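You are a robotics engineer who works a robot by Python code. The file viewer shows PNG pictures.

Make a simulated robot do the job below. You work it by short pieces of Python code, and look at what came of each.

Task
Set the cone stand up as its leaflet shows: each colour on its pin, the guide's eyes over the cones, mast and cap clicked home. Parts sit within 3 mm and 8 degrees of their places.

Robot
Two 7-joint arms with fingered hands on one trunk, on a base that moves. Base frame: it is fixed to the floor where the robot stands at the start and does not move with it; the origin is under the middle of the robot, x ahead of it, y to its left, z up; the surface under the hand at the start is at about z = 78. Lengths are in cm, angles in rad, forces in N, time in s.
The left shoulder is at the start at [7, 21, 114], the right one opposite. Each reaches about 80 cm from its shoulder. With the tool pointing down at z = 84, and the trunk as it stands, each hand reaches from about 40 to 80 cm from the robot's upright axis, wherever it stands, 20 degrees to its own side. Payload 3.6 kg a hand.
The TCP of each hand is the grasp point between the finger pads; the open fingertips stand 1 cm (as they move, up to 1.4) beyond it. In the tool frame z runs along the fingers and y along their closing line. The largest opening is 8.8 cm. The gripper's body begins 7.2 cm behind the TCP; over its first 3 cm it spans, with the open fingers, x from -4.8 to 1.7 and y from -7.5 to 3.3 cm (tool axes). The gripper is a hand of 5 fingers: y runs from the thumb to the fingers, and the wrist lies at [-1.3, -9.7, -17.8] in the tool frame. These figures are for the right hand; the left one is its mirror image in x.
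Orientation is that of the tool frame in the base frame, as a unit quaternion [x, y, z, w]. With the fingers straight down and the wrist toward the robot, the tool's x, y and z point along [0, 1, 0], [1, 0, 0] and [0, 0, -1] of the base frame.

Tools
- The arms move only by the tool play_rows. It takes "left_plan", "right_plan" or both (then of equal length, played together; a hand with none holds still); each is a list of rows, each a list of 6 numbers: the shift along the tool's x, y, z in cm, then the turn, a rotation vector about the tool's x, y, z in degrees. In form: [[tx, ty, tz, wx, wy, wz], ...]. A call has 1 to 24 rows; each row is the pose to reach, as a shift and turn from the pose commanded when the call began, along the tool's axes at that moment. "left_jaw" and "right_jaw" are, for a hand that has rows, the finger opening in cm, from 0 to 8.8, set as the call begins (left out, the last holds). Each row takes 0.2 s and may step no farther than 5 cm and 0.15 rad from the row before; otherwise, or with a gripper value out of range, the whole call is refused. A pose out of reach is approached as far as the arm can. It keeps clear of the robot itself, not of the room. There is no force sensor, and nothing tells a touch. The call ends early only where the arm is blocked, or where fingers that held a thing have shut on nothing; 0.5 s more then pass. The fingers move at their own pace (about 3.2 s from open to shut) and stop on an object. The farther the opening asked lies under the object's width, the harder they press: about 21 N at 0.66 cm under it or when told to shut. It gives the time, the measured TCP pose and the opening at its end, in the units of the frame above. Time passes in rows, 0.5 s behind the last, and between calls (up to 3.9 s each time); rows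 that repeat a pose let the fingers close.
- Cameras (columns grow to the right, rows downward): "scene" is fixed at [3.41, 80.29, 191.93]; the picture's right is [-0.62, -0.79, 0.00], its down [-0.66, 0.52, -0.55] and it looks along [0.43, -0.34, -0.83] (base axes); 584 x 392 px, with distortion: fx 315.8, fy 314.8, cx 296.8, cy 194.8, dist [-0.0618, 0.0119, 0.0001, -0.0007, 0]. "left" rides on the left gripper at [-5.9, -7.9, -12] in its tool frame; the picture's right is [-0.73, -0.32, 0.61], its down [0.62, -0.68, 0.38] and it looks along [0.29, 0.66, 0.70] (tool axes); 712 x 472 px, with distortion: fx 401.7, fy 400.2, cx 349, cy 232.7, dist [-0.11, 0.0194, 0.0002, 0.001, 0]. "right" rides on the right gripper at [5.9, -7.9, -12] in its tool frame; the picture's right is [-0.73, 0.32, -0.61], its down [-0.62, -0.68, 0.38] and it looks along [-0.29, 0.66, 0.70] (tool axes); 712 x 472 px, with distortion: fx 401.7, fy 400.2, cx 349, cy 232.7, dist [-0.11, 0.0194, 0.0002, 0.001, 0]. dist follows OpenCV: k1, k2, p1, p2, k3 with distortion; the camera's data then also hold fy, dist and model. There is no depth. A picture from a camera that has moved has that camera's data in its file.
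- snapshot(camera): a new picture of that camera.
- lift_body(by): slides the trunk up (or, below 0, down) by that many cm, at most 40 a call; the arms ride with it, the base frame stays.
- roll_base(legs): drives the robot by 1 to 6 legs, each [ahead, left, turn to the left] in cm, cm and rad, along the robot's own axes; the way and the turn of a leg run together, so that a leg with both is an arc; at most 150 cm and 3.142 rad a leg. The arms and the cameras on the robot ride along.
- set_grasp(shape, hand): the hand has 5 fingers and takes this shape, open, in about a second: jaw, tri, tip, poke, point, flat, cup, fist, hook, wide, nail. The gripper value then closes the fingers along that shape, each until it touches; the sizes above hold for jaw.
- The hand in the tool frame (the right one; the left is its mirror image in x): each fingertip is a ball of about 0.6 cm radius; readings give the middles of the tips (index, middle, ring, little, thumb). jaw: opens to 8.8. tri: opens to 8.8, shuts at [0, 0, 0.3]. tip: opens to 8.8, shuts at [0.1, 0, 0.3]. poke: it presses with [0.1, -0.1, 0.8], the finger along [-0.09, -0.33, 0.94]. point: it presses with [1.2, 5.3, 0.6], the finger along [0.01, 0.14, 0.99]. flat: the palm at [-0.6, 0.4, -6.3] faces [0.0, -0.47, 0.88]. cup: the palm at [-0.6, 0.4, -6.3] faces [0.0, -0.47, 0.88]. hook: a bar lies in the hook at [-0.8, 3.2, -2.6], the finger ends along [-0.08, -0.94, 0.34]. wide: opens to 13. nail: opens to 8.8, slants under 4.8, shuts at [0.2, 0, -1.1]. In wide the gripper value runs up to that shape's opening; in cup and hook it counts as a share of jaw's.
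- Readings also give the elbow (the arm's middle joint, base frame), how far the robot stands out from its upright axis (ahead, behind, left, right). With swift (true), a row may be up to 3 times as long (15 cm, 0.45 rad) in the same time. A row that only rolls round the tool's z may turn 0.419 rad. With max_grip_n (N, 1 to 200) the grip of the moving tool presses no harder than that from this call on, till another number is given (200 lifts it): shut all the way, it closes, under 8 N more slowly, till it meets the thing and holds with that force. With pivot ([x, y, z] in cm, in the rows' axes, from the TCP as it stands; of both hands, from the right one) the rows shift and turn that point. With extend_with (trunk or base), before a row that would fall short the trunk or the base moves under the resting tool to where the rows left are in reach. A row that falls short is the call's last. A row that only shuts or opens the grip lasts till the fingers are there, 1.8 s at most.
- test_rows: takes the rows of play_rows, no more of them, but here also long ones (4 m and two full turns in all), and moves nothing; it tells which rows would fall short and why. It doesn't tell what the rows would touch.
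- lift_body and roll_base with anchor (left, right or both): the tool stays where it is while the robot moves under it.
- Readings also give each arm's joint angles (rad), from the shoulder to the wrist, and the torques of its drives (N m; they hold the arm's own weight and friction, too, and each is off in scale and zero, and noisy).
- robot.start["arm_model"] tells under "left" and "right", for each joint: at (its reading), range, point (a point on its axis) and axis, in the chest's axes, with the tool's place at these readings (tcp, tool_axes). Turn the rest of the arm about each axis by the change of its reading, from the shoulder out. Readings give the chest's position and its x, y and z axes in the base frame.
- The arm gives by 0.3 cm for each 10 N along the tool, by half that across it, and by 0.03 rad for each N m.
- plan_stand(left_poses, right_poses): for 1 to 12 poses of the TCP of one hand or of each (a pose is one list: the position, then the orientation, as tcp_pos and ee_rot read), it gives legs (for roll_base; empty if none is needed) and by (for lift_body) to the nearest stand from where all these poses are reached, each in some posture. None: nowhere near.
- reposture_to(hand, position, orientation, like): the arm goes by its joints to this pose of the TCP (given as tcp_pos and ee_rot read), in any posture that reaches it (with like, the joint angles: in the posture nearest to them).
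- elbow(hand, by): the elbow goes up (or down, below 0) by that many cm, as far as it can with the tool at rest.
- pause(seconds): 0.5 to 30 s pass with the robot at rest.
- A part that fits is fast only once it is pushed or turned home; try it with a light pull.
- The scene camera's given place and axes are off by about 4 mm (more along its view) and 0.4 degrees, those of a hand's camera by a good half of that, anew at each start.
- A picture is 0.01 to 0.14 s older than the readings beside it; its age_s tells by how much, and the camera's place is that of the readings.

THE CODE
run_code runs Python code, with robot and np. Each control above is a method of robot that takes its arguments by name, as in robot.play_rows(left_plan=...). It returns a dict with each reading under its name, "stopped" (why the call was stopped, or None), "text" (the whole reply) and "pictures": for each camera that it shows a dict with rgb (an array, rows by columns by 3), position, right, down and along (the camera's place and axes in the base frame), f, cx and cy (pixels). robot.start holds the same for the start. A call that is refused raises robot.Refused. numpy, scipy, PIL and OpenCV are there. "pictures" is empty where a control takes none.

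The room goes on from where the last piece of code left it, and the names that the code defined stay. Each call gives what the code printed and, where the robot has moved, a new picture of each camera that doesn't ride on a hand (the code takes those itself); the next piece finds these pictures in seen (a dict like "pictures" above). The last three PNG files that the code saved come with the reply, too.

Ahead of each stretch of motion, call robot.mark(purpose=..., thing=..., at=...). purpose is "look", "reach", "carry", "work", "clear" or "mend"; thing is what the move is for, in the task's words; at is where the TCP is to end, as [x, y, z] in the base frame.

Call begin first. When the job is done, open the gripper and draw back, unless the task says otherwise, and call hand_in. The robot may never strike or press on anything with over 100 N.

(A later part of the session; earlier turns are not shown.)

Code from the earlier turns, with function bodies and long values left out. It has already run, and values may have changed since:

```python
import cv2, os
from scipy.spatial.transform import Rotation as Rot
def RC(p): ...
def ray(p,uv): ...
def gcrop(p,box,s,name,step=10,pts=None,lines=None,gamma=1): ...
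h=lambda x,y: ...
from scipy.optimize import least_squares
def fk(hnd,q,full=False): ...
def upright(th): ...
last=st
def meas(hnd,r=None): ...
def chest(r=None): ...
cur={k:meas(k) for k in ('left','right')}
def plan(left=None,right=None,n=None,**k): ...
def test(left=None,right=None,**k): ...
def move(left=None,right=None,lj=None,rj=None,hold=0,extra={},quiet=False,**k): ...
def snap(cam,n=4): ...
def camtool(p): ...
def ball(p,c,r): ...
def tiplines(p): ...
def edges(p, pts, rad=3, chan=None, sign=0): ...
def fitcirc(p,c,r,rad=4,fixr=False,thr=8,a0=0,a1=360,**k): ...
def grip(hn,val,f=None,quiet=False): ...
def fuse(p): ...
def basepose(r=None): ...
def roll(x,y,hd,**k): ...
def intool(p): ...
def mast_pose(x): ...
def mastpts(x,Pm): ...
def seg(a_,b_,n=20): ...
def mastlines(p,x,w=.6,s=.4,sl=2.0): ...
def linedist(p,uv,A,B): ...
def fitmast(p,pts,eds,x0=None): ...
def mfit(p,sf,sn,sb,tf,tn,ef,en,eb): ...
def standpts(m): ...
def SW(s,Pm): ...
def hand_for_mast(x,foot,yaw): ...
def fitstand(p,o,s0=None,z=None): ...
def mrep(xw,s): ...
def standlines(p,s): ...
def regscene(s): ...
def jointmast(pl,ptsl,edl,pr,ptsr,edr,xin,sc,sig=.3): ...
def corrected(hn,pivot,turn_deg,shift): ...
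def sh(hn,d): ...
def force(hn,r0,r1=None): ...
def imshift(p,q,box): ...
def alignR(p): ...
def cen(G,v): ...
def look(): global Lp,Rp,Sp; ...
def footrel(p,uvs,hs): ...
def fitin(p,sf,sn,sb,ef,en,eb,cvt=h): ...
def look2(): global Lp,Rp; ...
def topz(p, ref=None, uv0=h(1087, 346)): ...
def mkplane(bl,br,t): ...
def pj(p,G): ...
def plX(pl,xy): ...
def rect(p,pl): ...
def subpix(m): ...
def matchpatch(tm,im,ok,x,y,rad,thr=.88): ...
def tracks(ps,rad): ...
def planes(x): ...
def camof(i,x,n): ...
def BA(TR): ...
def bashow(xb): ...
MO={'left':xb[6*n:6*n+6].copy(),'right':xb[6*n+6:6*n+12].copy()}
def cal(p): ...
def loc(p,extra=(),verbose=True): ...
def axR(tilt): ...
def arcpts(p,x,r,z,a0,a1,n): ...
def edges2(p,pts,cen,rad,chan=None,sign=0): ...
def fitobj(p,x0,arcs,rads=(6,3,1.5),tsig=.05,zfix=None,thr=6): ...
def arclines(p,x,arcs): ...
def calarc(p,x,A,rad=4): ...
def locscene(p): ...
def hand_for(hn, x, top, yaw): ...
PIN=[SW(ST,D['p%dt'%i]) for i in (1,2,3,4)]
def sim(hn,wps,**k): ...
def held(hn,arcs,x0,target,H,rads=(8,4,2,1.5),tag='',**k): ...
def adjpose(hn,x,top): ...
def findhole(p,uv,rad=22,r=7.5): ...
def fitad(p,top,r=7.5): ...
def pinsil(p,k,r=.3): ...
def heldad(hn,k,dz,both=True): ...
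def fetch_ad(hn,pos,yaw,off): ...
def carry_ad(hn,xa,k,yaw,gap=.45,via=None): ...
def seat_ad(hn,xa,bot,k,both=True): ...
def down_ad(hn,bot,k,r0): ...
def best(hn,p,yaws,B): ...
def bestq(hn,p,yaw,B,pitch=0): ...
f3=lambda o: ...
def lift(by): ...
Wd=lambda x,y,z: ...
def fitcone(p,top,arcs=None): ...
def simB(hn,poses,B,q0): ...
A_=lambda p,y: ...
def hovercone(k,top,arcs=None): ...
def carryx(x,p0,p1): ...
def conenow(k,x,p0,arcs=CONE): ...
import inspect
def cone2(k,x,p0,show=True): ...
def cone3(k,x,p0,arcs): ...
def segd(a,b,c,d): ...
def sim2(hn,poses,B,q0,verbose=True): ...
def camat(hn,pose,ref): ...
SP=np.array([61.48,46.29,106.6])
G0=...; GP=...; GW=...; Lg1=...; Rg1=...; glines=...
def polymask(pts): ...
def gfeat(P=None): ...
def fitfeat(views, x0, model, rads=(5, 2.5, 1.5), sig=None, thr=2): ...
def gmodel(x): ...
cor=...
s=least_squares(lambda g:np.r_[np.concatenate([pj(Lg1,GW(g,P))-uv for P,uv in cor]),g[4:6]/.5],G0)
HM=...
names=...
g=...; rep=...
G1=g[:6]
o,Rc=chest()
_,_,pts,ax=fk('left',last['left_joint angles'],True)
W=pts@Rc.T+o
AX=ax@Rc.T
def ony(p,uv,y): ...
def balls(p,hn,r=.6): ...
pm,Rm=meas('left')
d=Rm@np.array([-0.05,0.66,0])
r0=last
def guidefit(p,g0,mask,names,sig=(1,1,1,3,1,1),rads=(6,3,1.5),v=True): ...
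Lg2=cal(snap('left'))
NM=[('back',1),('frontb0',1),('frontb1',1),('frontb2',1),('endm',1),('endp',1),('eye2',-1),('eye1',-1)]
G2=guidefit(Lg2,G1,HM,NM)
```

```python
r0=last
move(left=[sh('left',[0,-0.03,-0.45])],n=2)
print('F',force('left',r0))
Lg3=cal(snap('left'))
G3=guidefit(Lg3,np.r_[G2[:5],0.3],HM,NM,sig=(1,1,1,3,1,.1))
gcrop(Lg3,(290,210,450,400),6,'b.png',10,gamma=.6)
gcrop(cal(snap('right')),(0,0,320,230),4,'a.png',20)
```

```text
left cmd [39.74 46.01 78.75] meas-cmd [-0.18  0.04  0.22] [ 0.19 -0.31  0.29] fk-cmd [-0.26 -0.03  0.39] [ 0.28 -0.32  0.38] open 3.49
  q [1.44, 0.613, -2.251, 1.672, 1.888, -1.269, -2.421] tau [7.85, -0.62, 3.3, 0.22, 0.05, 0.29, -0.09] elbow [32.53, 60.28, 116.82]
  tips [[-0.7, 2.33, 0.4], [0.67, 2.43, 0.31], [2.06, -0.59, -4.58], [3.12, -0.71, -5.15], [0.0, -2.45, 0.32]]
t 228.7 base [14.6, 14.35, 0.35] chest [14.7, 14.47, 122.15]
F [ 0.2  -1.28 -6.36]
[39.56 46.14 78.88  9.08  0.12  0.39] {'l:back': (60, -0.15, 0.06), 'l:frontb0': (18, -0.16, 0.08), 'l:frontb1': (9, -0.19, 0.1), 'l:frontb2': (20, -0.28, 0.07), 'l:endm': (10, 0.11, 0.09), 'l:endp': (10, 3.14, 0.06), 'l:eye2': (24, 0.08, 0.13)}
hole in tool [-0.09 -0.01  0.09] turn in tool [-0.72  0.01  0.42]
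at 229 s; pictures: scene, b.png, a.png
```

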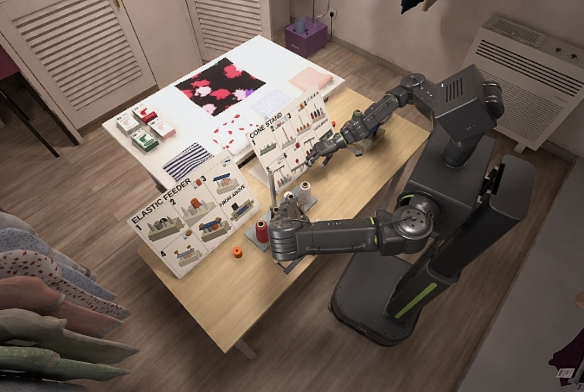

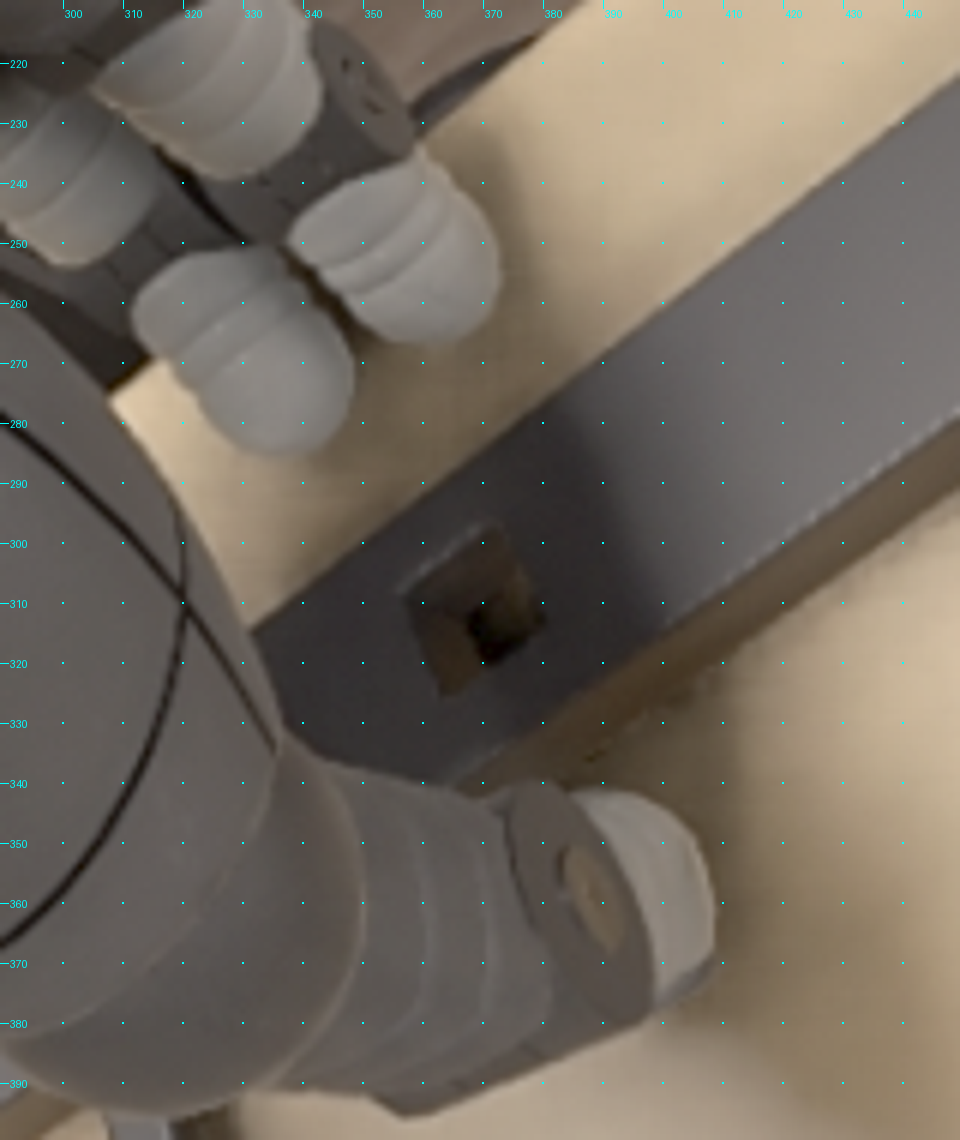

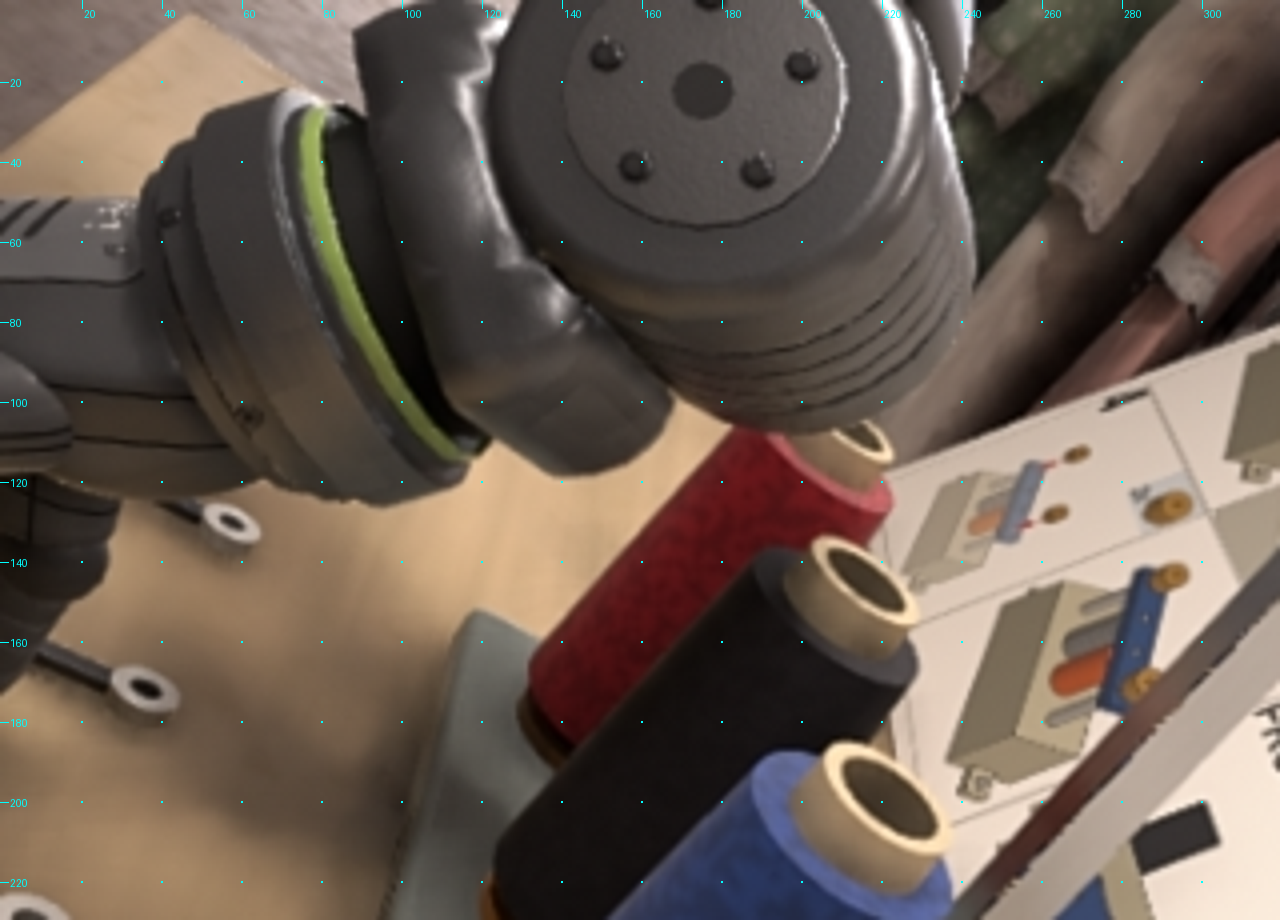

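```python
move(left=[sh('left',[0,0,0.2])],n=1,lj=0,hold=7,extra={'max_grip_n':8})
print('F',force('left',r0))
Lg4=cal(snap('left'))
HM2=polymask([(0,220),(200,145),(260,150),(385,245),(385,300),(340,315),(345,325),(405,320),(410,380),(320,405),(260,390),(215,355),(145,455),(140,471),(0,471)])
G4=guidefit(Lg4,G3,HM2,NM,rads=(9,6,3,1.5),sig=(1,1,1,3,1,.3))
gcrop(Lg4,(0,0,712,472),2,'a.png',50,lines=glines(Lg4,G4)); gcrop(Lg4,(290,210,450,400),6,'b.png',10,gamma=.6)
```

```text
left cmd [39.74 46.01 78.95] meas-cmd [-0.14  0.02  0.01] [ 0.1  -0.24  0.29] fk-cmd [-0.19 -0.05  0.16] [ 0.17 -0.35  0.29] open 1.71
  q [1.44, 0.613, -2.25, 1.672, 1.888, -1.269, -2.423] tau [9.65, 0.86, 3.8, 0.13, 0.08, -0.22, -0.09] elbow [32.53, 60.28, 116.82]
  tips [[-0.84, 1.35, 0.28], [0.87, 1.32, 0.27], [2.07, -0.7, -5.21], [3.02, -0.65, -5.78], [-0.03, -1.46, 0.14]]
t 230.7 base [14.6, 14.34, 0.35] chest [14.75, 14.49, 122.13]
F [ 0.43  0.11 -1.57]
[39.38 46.09 78.84  9.63 -0.04  0.99] {'l:back': (51, -0.2, 0.1), 'l:frontb0': (17, -0.01, 0.1), 'l:frontb1': (8, -0.1, 0.05), 'l:frontb2': (20, -0.3, 0.1), 'l:endm': (10, 0.27, 0.2), 'l:endp': (10, 0.28, 0.19), 'l:eye2': (24, -0.24, 0.12)}
hole in tool [-0.1   0.21  0.12] turn in tool [-1.24  0.1  -0.14]
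at 231 s; pictures: scene, a.png, b.png
```

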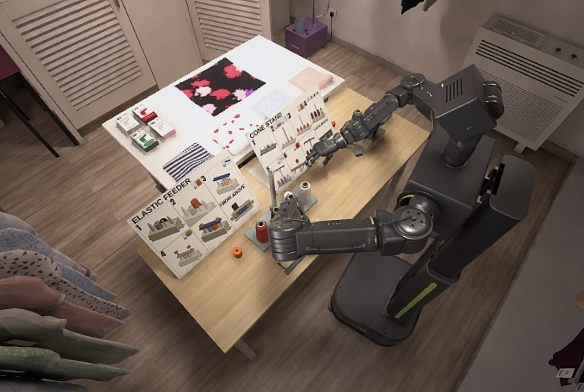

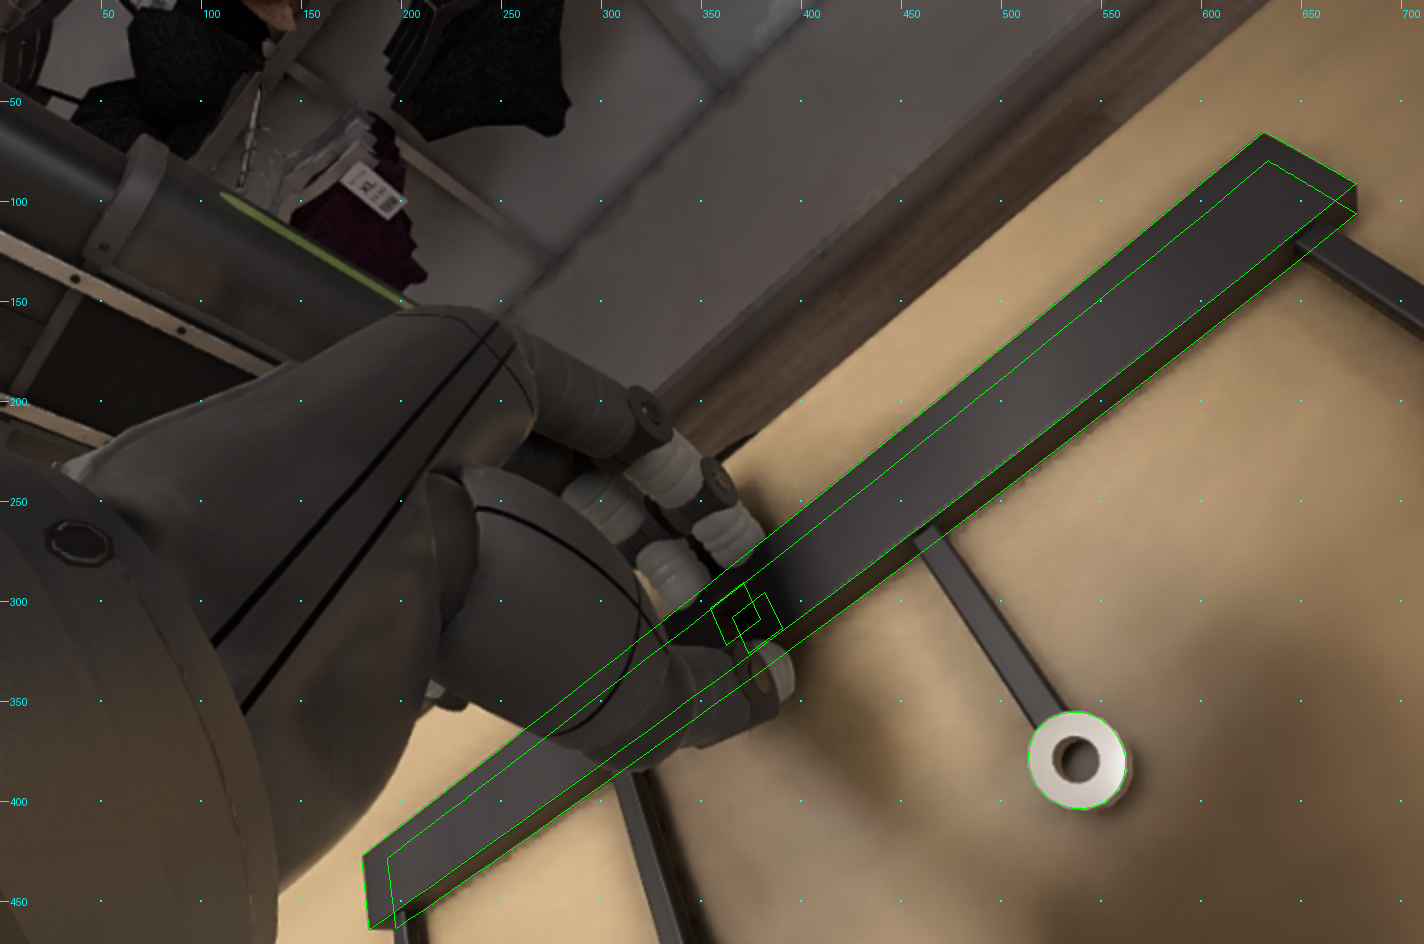

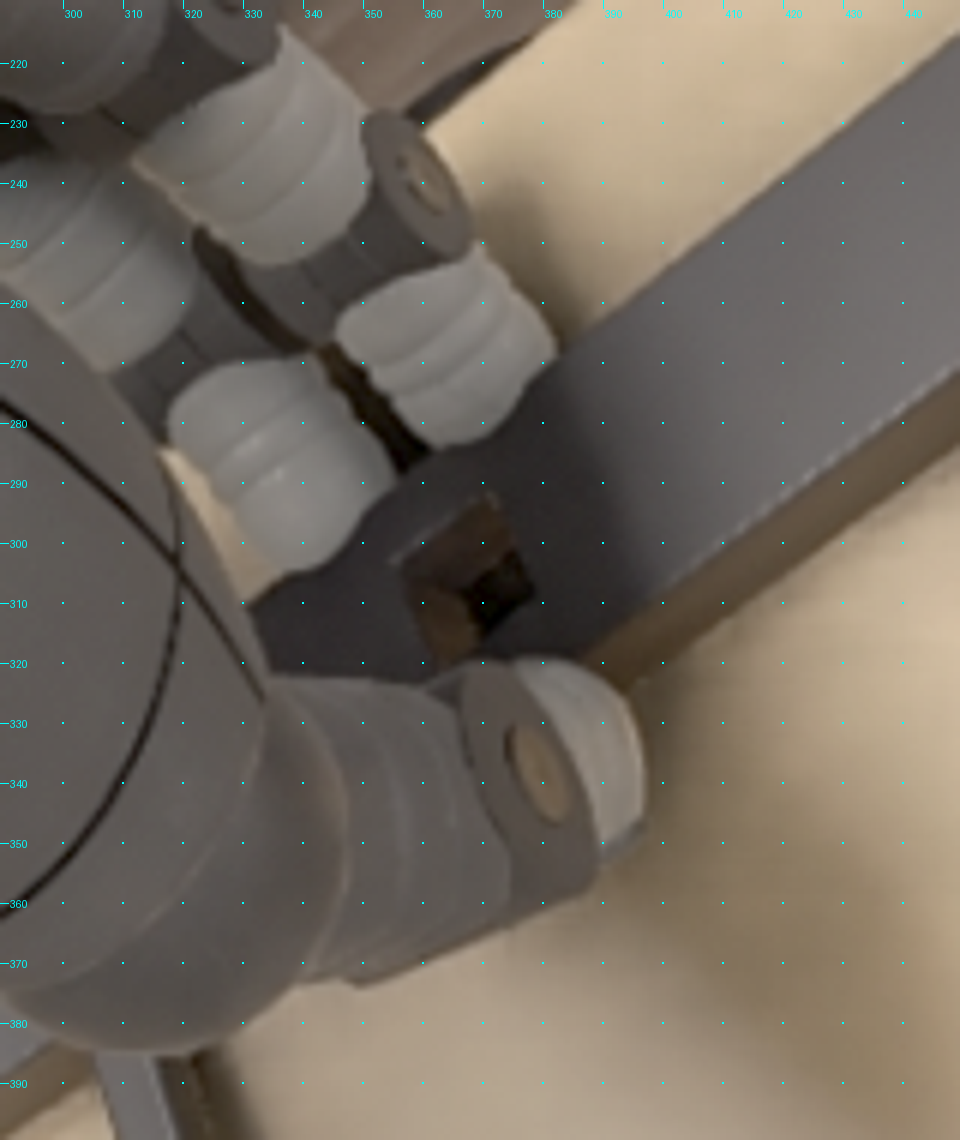

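```python
robot.mark(purpose='carry',thing='guide',at=[61.5,46.3,105.6])
move(left=[sh('left',[0,0,1.5])],v=0.6)
print('F',force('left',r0))
def carryg(g,p0,p1):
    T=RC(p1)@RC(p0).T; R=T@(GW(g,np.eye(3))-g[:3]).T; pos=p1['position']+T@(g[:3]-p0['position'])
    s=least_squares(lambda a:((GW(np.r_[0,0,0,a],np.eye(3))).T-R).ravel(),[np.degrees(np.arctan2(R[1,0],R[0,0])),0,0]); return np.r_[pos,s.x]
Lg5=cal(snap('left'))
G5=guidefit(Lg5,carryg(G4,Lg4,Lg5),HM2,NM,rads=(9,6,3,1.5),sig=(1,1,1,3,3,3))
gcrop(Lg5,(0,0,712,472),2,'a.png',50,lines=glines(Lg5,G5)); gcrop(Lg5,(290,210,450,400),6,'b.png',10,gamma=.6)
```

```text
left cmd [39.74 46.01 80.45] meas-cmd [-0.34  0.21 -0.05] [ 0.03 -0.32  0.29] fk-cmd [-0.41  0.13  0.03] [ 0.24 -0.36  0.27] open 1.69
  q [1.471, 0.639, -2.243, 1.717, 1.888, -1.29, -2.405] tau [10.29, 0.61, 4.15, 1.01, 0.36, -0.41, -0.01] elbow [32.25, 60.9, 117.67]
  tips [[-0.84, 1.35, 0.28], [0.87, 1.32, 0.27], [2.08, -0.42, -5.4], [3.11, -0.46, -5.82], [-0.03, -1.46, 0.14]]
t 231.9 base [14.6, 14.34, 0.35] chest [14.71, 14.56, 122.08]
F [-0.18 -0.57  1.18]
[39.2  46.26 80.18  9.54  0.37  1.41] {'l:back': (51, 0.02, 0.1), 'l:frontb0': (14, 0.93, 0.3), 'l:frontb1': (8, 0.11, 0.15), 'l:frontb2': (19, -0.01, 0.21), 'l:endm': (10, 0.1, 0.3), 'l:endp': (10, 0.12, 0.2), 'l:eye2': (24, -0.34, 0.14)}
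hole in tool [-0.07  0.19  0.22] turn in tool [-1.73 -0.4  -0.05]
at 232 s; pictures: scene, a.png, b.png
```

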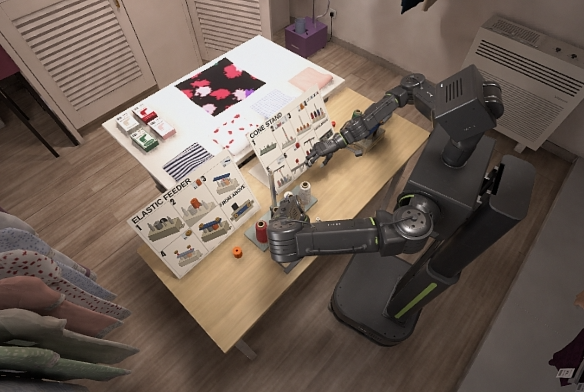

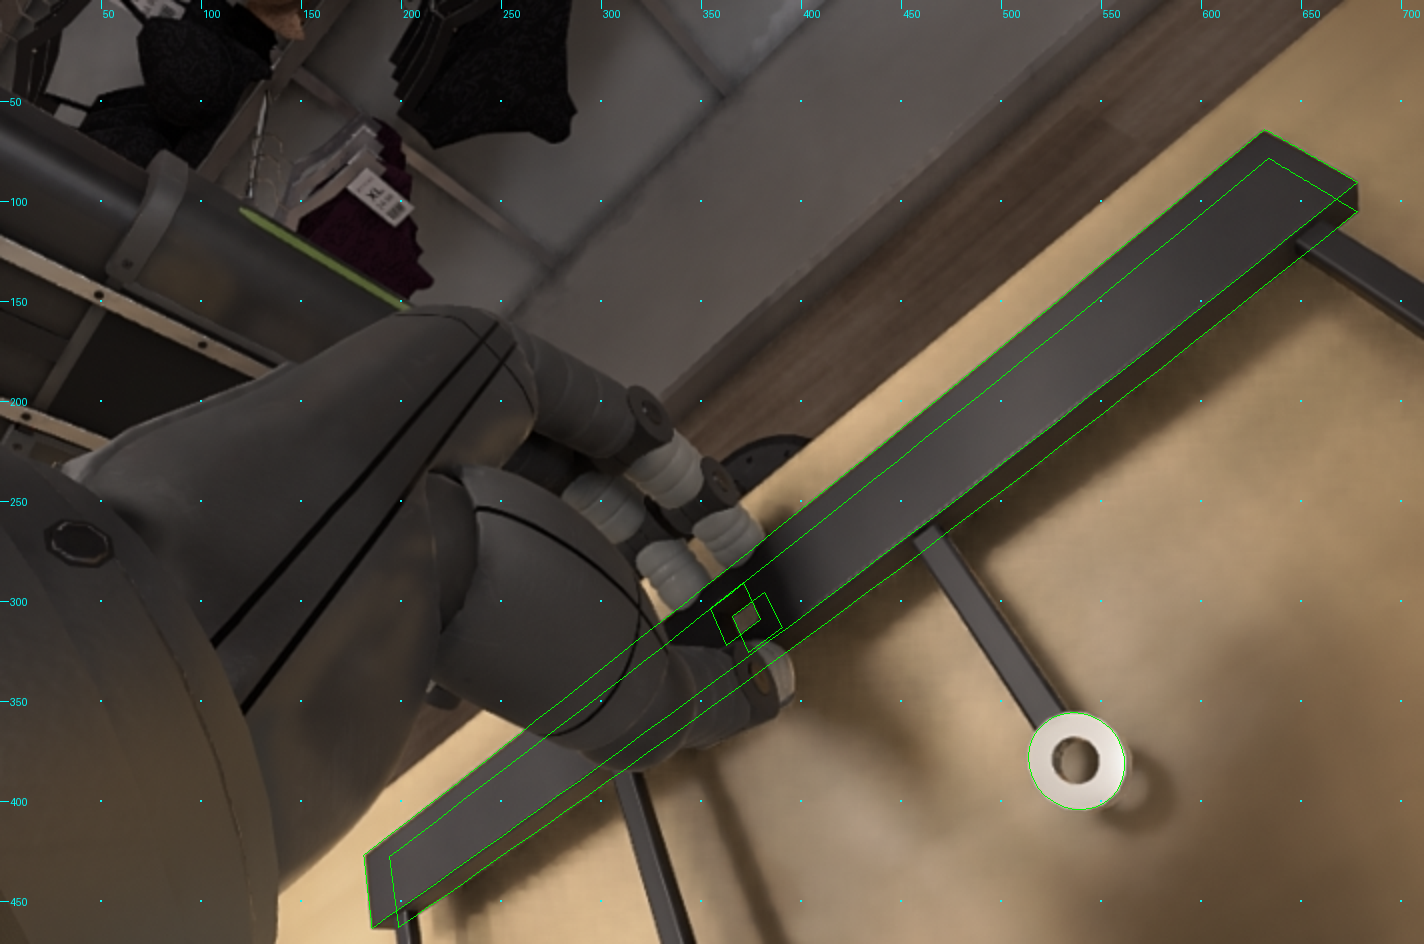

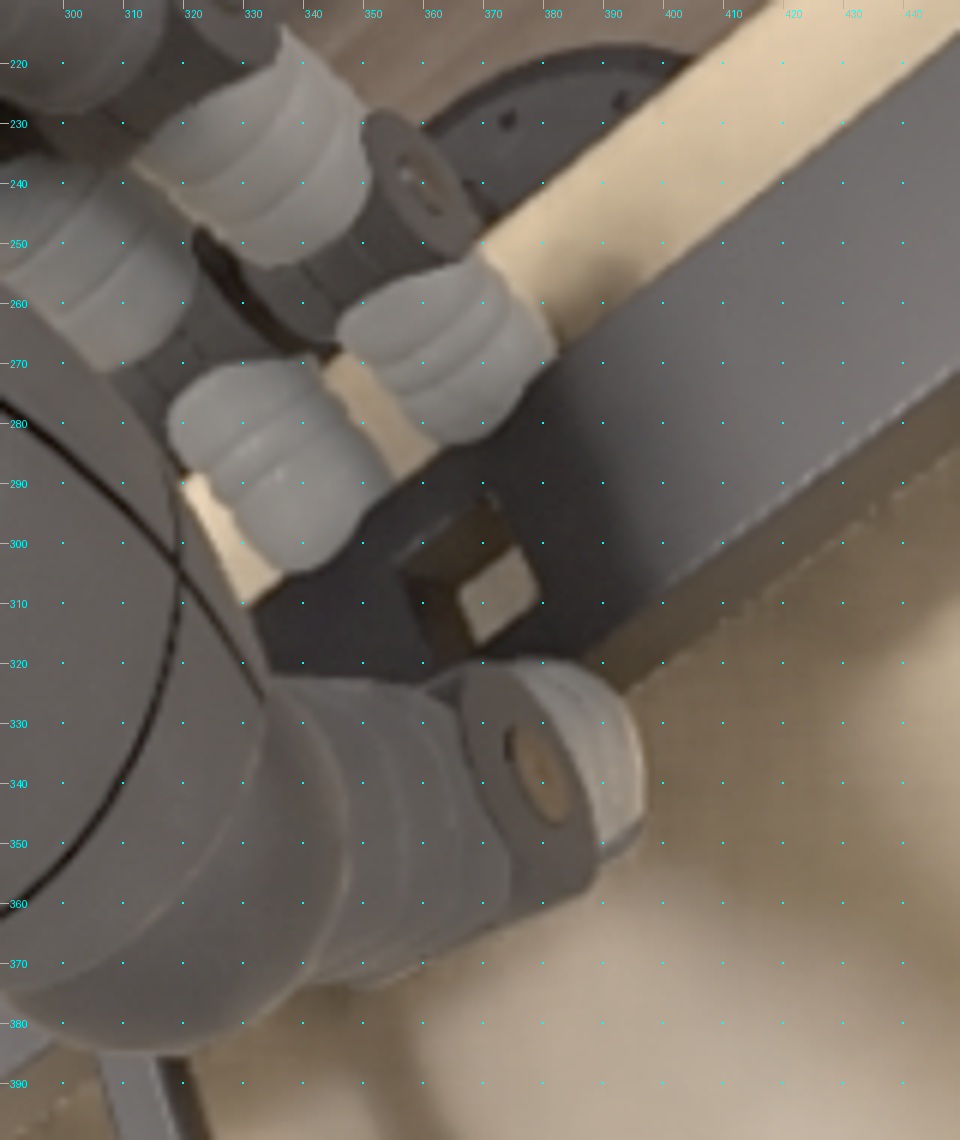

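```python
c=cur['left'][0]
wl=[A_([c[0],c[1]+.2,93],-167),A_([41,47,101],-135),A_([44,48,109],-85),A_([54,47.5,111.5],-30),A_([61.6,46.3,111.3],9),A_([61.7,46.3,109.8],9)]
r=test(left=wl,blend=2.0,v=2.8,w=0.1)
# swept clearance of the guide
pl=plan(wl,None,blend=2.0,v=1.0,w=0.03)['left']; pts=np.concatenate([v for k,v in gfeat().items()])*[1,1,0]+[0,0,-.8]; Tg=np.array([[0,-1,0],[-1,0,0],[0,0,-1.]])
dm=99;dc=99;dr=99
for p_,R_ in pl:
    X=p_+(pts@Tg.T+[0,.2,.2])@R_.T
    dm=min(dm,np.hypot(np.maximum(np.linalg.norm(X[:,:2]-SP[:2],axis=1)-.9,0),np.maximum(X[:,2]-106.8,0)).min())
    for P in PIN[:4]: dc=min(dc,np.hypot(np.maximum(np.linalg.norm(X[:,:2]-P[:2],axis=1)-2.8,0),np.maximum(X[:,2]-91.2,0)).min())
    dr=min(dr,np.linalg.norm(X-[59,28,103],axis=1).min())
print('mast',dm,'cones',dc,'right hand',dr)
if 'every row is in reach' in r['text'] and dm>1.5 and dc>2:
    move(left=wl,blend=2.0,v=2.8,w=0.1)
    Lg6=loc(snap('left')); Rg6=loc(snap('right'))
    G6=guidefit(Lg6,carryg(G5,Lg5,Lg6),HM2,NM,rads=(6,3,1.5),sig=(1,1,1,3,3,3))
    gcrop(Lg6,(0,0,712,472),2,'a.png',50,lines=glines(Lg6,G6),pts=pj(Lg6,SP)); gcrop(Rg6,(280,0,560,170),5,'b.png',20,lines=glines(Rg6,G6),pts=pj(Rg6,SP))
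```

```text
38 rows: every row is in reach
left fingertips at the last pose, as now bent (base frame): [[62.7, 46.0, 109.6], [62.4, 47.6, 109.6], [60.4, 48.6, 115.3], [60.2, 49.6, 115.8], [59.8, 46.4, 109.7]]
mast 1.9999999999999858 cones 5.417207920071313 right hand 7.634626210827174
left cmd [ 61.7  46.3 109.8] meas-cmd [-0.42  0.33  0.11] [-0.25  0.06  0.33] fk-cmd [-0.47  0.07  0.17] [-0.12 -0.16  0.35] open 1.48
  q [2.168, 0.737, -2.143, 1.918, 1.351, -0.913, 1.093] tau [9.44, -1.9, 5.42, -1.25, -0.36, 0.24, 0.0] elbow [26.96, 61.58, 134.56]
  tips [[-0.75, 1.28, 0.4], [0.66, 1.36, 0.27], [2.15, -0.43, -5.52], [3.12, -0.5, -6.04], [-0.03, -1.46, 0.14]]
t 240.5 base [14.6, 14.34, 0.35] chest [14.72, 14.43, 122.01]
Traceback (most recent call last):
  File "code117", line 15, in <module>
    Lg6=loc(snap('left')); Rg6=loc(snap('right'))
  File "code49", line 17, in loc
    im,ok,sv=rect(q,pl); im=cv2.GaussianBlur(im,(0,0),1.2)
             ~~~~^^^^^^
  File "code47", line 19, in rect
    im=cv2.remap(g(p),uv[...,0],uv[...,1],cv2.INTER_CUBIC); ok=(uv[...,0]>2)&(uv[...,0]<709)&(uv[...,1]>2)&(uv[...,1]<469)
                 ~^^^
TypeError: 'numpy.ndarray' object is not callable
at 241 s; pictures: scene
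```

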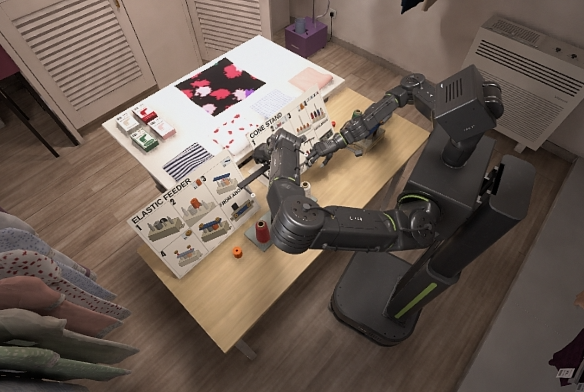

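```python
import linecache,re
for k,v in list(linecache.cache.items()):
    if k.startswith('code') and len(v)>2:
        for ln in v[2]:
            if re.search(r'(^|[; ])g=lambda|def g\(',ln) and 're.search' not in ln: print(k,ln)
g=lambda p: cv2.cvtColor(p['rgb'],cv2.COLOR_RGB2GRAY).astype(np.float32)
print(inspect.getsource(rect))
Lg6=loc(snap('left')); Rg6=loc(snap('right'))
G6=guidefit(Lg6,carryg(G5,Lg5,Lg6),HM2,NM,rads=(6,3,1.5),sig=(1,1,1,3,3,3))
gcrop(Lg6,(0,0,712,472),2,'a.png',50,lines=glines(Lg6,G6),pts=pj(Lg6,SP)); gcrop(Rg6,(280,0,560,170),5,'b.png',20,lines=glines(Rg6,G6),pts=pj(Rg6,SP))
```

```text
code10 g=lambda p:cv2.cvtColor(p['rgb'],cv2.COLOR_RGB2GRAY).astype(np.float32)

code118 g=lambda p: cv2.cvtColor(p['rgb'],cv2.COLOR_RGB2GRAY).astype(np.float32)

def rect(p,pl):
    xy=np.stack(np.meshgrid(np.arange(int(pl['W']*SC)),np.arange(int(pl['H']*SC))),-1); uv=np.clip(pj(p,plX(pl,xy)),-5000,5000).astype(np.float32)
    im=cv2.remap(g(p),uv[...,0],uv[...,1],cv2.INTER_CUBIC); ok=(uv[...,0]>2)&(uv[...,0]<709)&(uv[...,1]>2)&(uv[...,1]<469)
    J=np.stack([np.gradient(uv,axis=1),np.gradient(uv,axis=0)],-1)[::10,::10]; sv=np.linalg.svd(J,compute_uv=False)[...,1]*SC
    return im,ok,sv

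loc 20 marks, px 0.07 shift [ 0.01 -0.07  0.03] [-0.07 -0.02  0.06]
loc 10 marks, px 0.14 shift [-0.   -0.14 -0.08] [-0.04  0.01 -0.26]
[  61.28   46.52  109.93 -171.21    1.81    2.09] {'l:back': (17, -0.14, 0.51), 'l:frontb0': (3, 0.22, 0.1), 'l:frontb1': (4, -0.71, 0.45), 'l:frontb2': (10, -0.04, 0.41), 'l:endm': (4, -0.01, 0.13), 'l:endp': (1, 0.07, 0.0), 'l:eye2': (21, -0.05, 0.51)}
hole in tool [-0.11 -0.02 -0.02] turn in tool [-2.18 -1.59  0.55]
at 241 s; pictures: a.png, b.png
```

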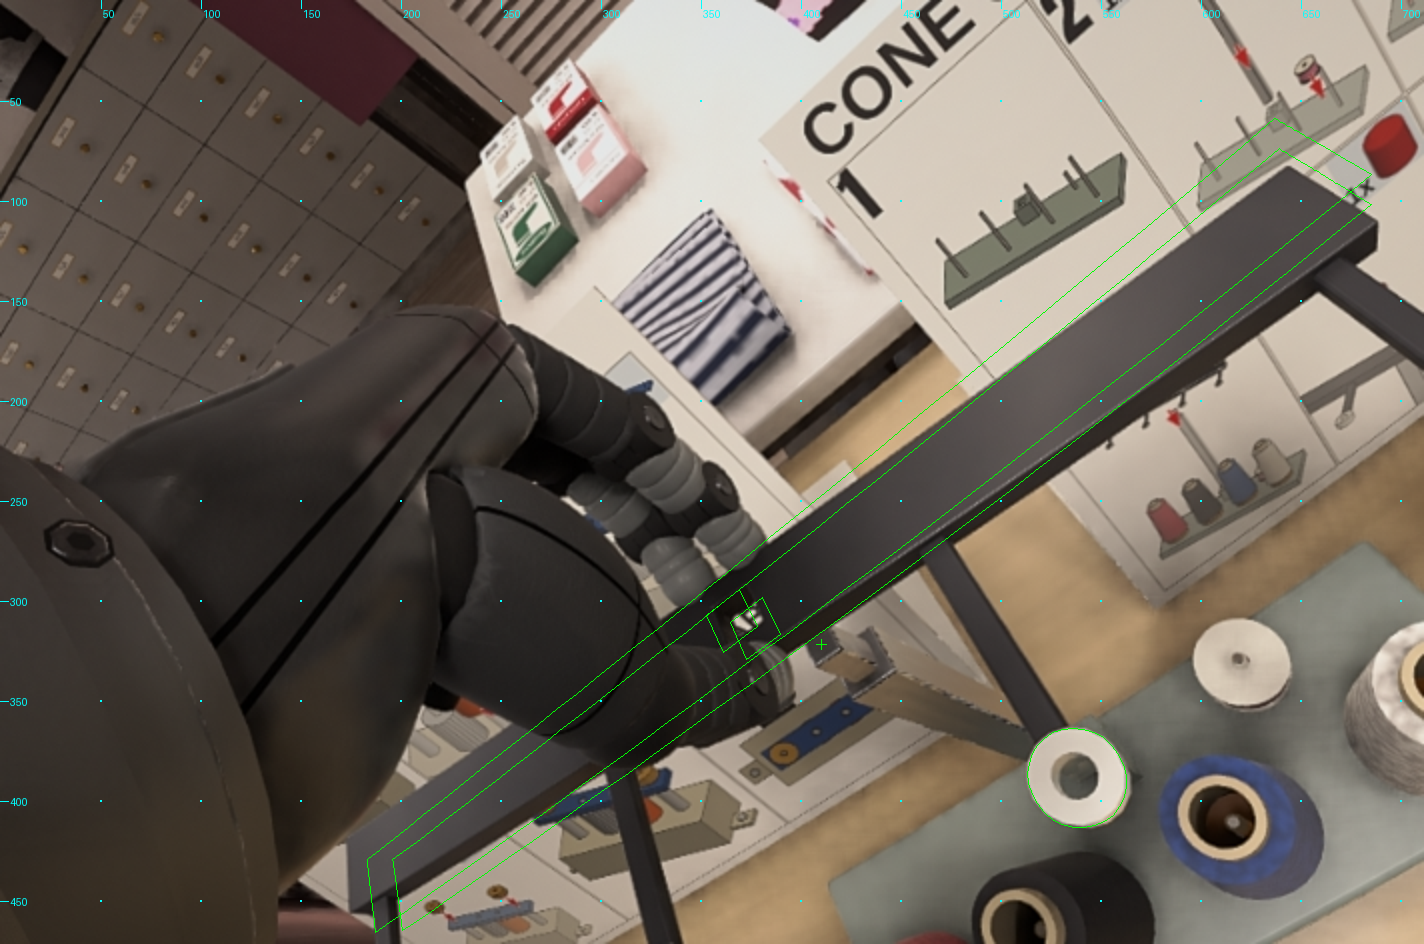

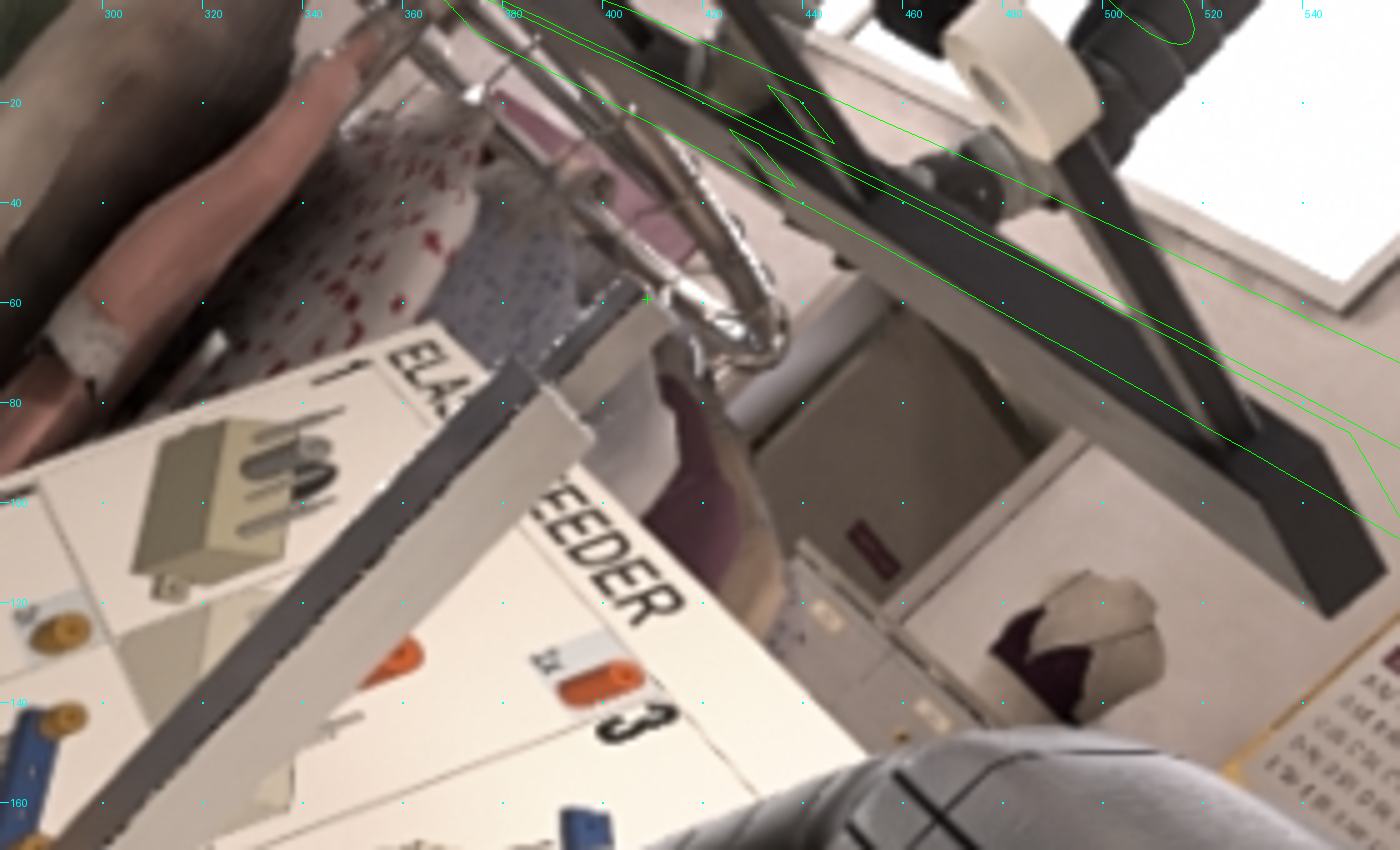

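```python
w_=GP['w']; t_=GP['t']
corL=[([-w_,13,0],h(1289,166)),([w_,13,0],h(1377,222)),([w_,13,-t_],h(1377,250)),([-w_,-13,0],h(345,840)),([w_,-13,0],h(350,910)),([5.6,4,0],h(1079,777))]
corR=[([-w_,13,-t_],(545.5,123.1)),([-w_,13,0],(556.7,113.5)),([w_,13,0],(543.5,88.5)),([w_,13,-t_],(531.9,98.9))]
sL=least_squares(lambda x:np.concatenate([pj(Lg6,GW(x,P))-uv for P,uv in corL]),G6); print('L only',sL.x,sL.fun.round(1))
sB=least_squares(lambda x:np.concatenate([pj(Lg6,GW(x,P))-uv for P,uv in corL]+[pj(Rg6,GW(x,P))-uv for P,uv in corR]),G6); print('both',sB.x,sB.fun.round(1))
def mmodel(x):
    # x: top of the spigot xyz, yaw, tilt x, tilt y, spigot half width, spigot length, mast half width
    s,sl,w=x[6:9]; F={}
    for nm,(a,b) in dict(mm=(-1,-1),mp=(-1,1),pm=(1,-1),pp=(1,1)).items():
        F['s'+nm]=seg([a*s,b*s,-.25],[a*s,b*s,-sl+.2],12); F['m'+nm]=seg([a*w,b*w,-sl-.3],[a*w,b*w,-sl-12],50)
    for pre,r_,z in (('t',s,0),('h',w,-sl)):
        for nm,(A,B) in dict(xm=((-1,-1),(-1,1)),ym=((-1,-1),(1,-1)),xp=((1,-1),(1,1)),yp=((-1,1),(1,1))).items(): F[pre+nm]=seg([A[0]*r_,A[1]*r_,z],[B[0]*r_,B[1]*r_,z],12)[2:-2]
    M={k:GW(x[:6],v) for k,v in F.items()}; M['cen']=GW(x[:6],[0,0,-3]); return M
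def mlines(p,x):
    s,sl,w=x[6:9]; Ls=[]
    for a,b in ((-1,-1),(-1,1),(1,-1)): Ls+=[seg([a*s,b*s,0],[a*s,b*s,-sl]),seg([a*w,b*w,-sl],[a*w,b*w,-22])]
    for r_,z in ((s,0),(w,-sl)): Ls.append([[r_,r_,z],[r_,-r_,z],[-r_,-r_,z],[-r_,r_,z],[r_,r_,z]])
    return [pj(p,GW(x[:6],L)) for L in Ls]
M0=np.r_[61.48,46.29,106.6,9.0,0,0,.39,2.0,.64]
gcrop(Lg6,(345,280,475,380),10,'a.png',10,gamma=.7); gcrop(Lg6,(345,280,475,380),10,'b.png',10,gamma=.7,lines=mlines(Lg6,M0)+glines(Lg6,sB.x)); gcrop(Rg6,(355,10,465,120),10,'c.png',10,lines=mlines(Rg6,M0)+glines(Rg6,sB.x))
```

```text
L only [  61.48   46.47  109.68 -172.48   -2.44    1.72] [ 0.5 -0.8  0.9  0.3 -0.7  0.7 -0.1 -0.5  0.3  1.3 -0.8 -0.8]
both [  61.45   46.49  109.72 -172.56   -2.16    0.96] [ 0.6 -1.3  1.2 -0.5  0.   0.2  0.2 -0.1  0.2  1.5 -2.4  0.4 -0.4  0.8
  1.2 -0.7  0.1  0.1 -1.7  1.7]
at 241 s; pictures: a.png, b.png, c.png
```

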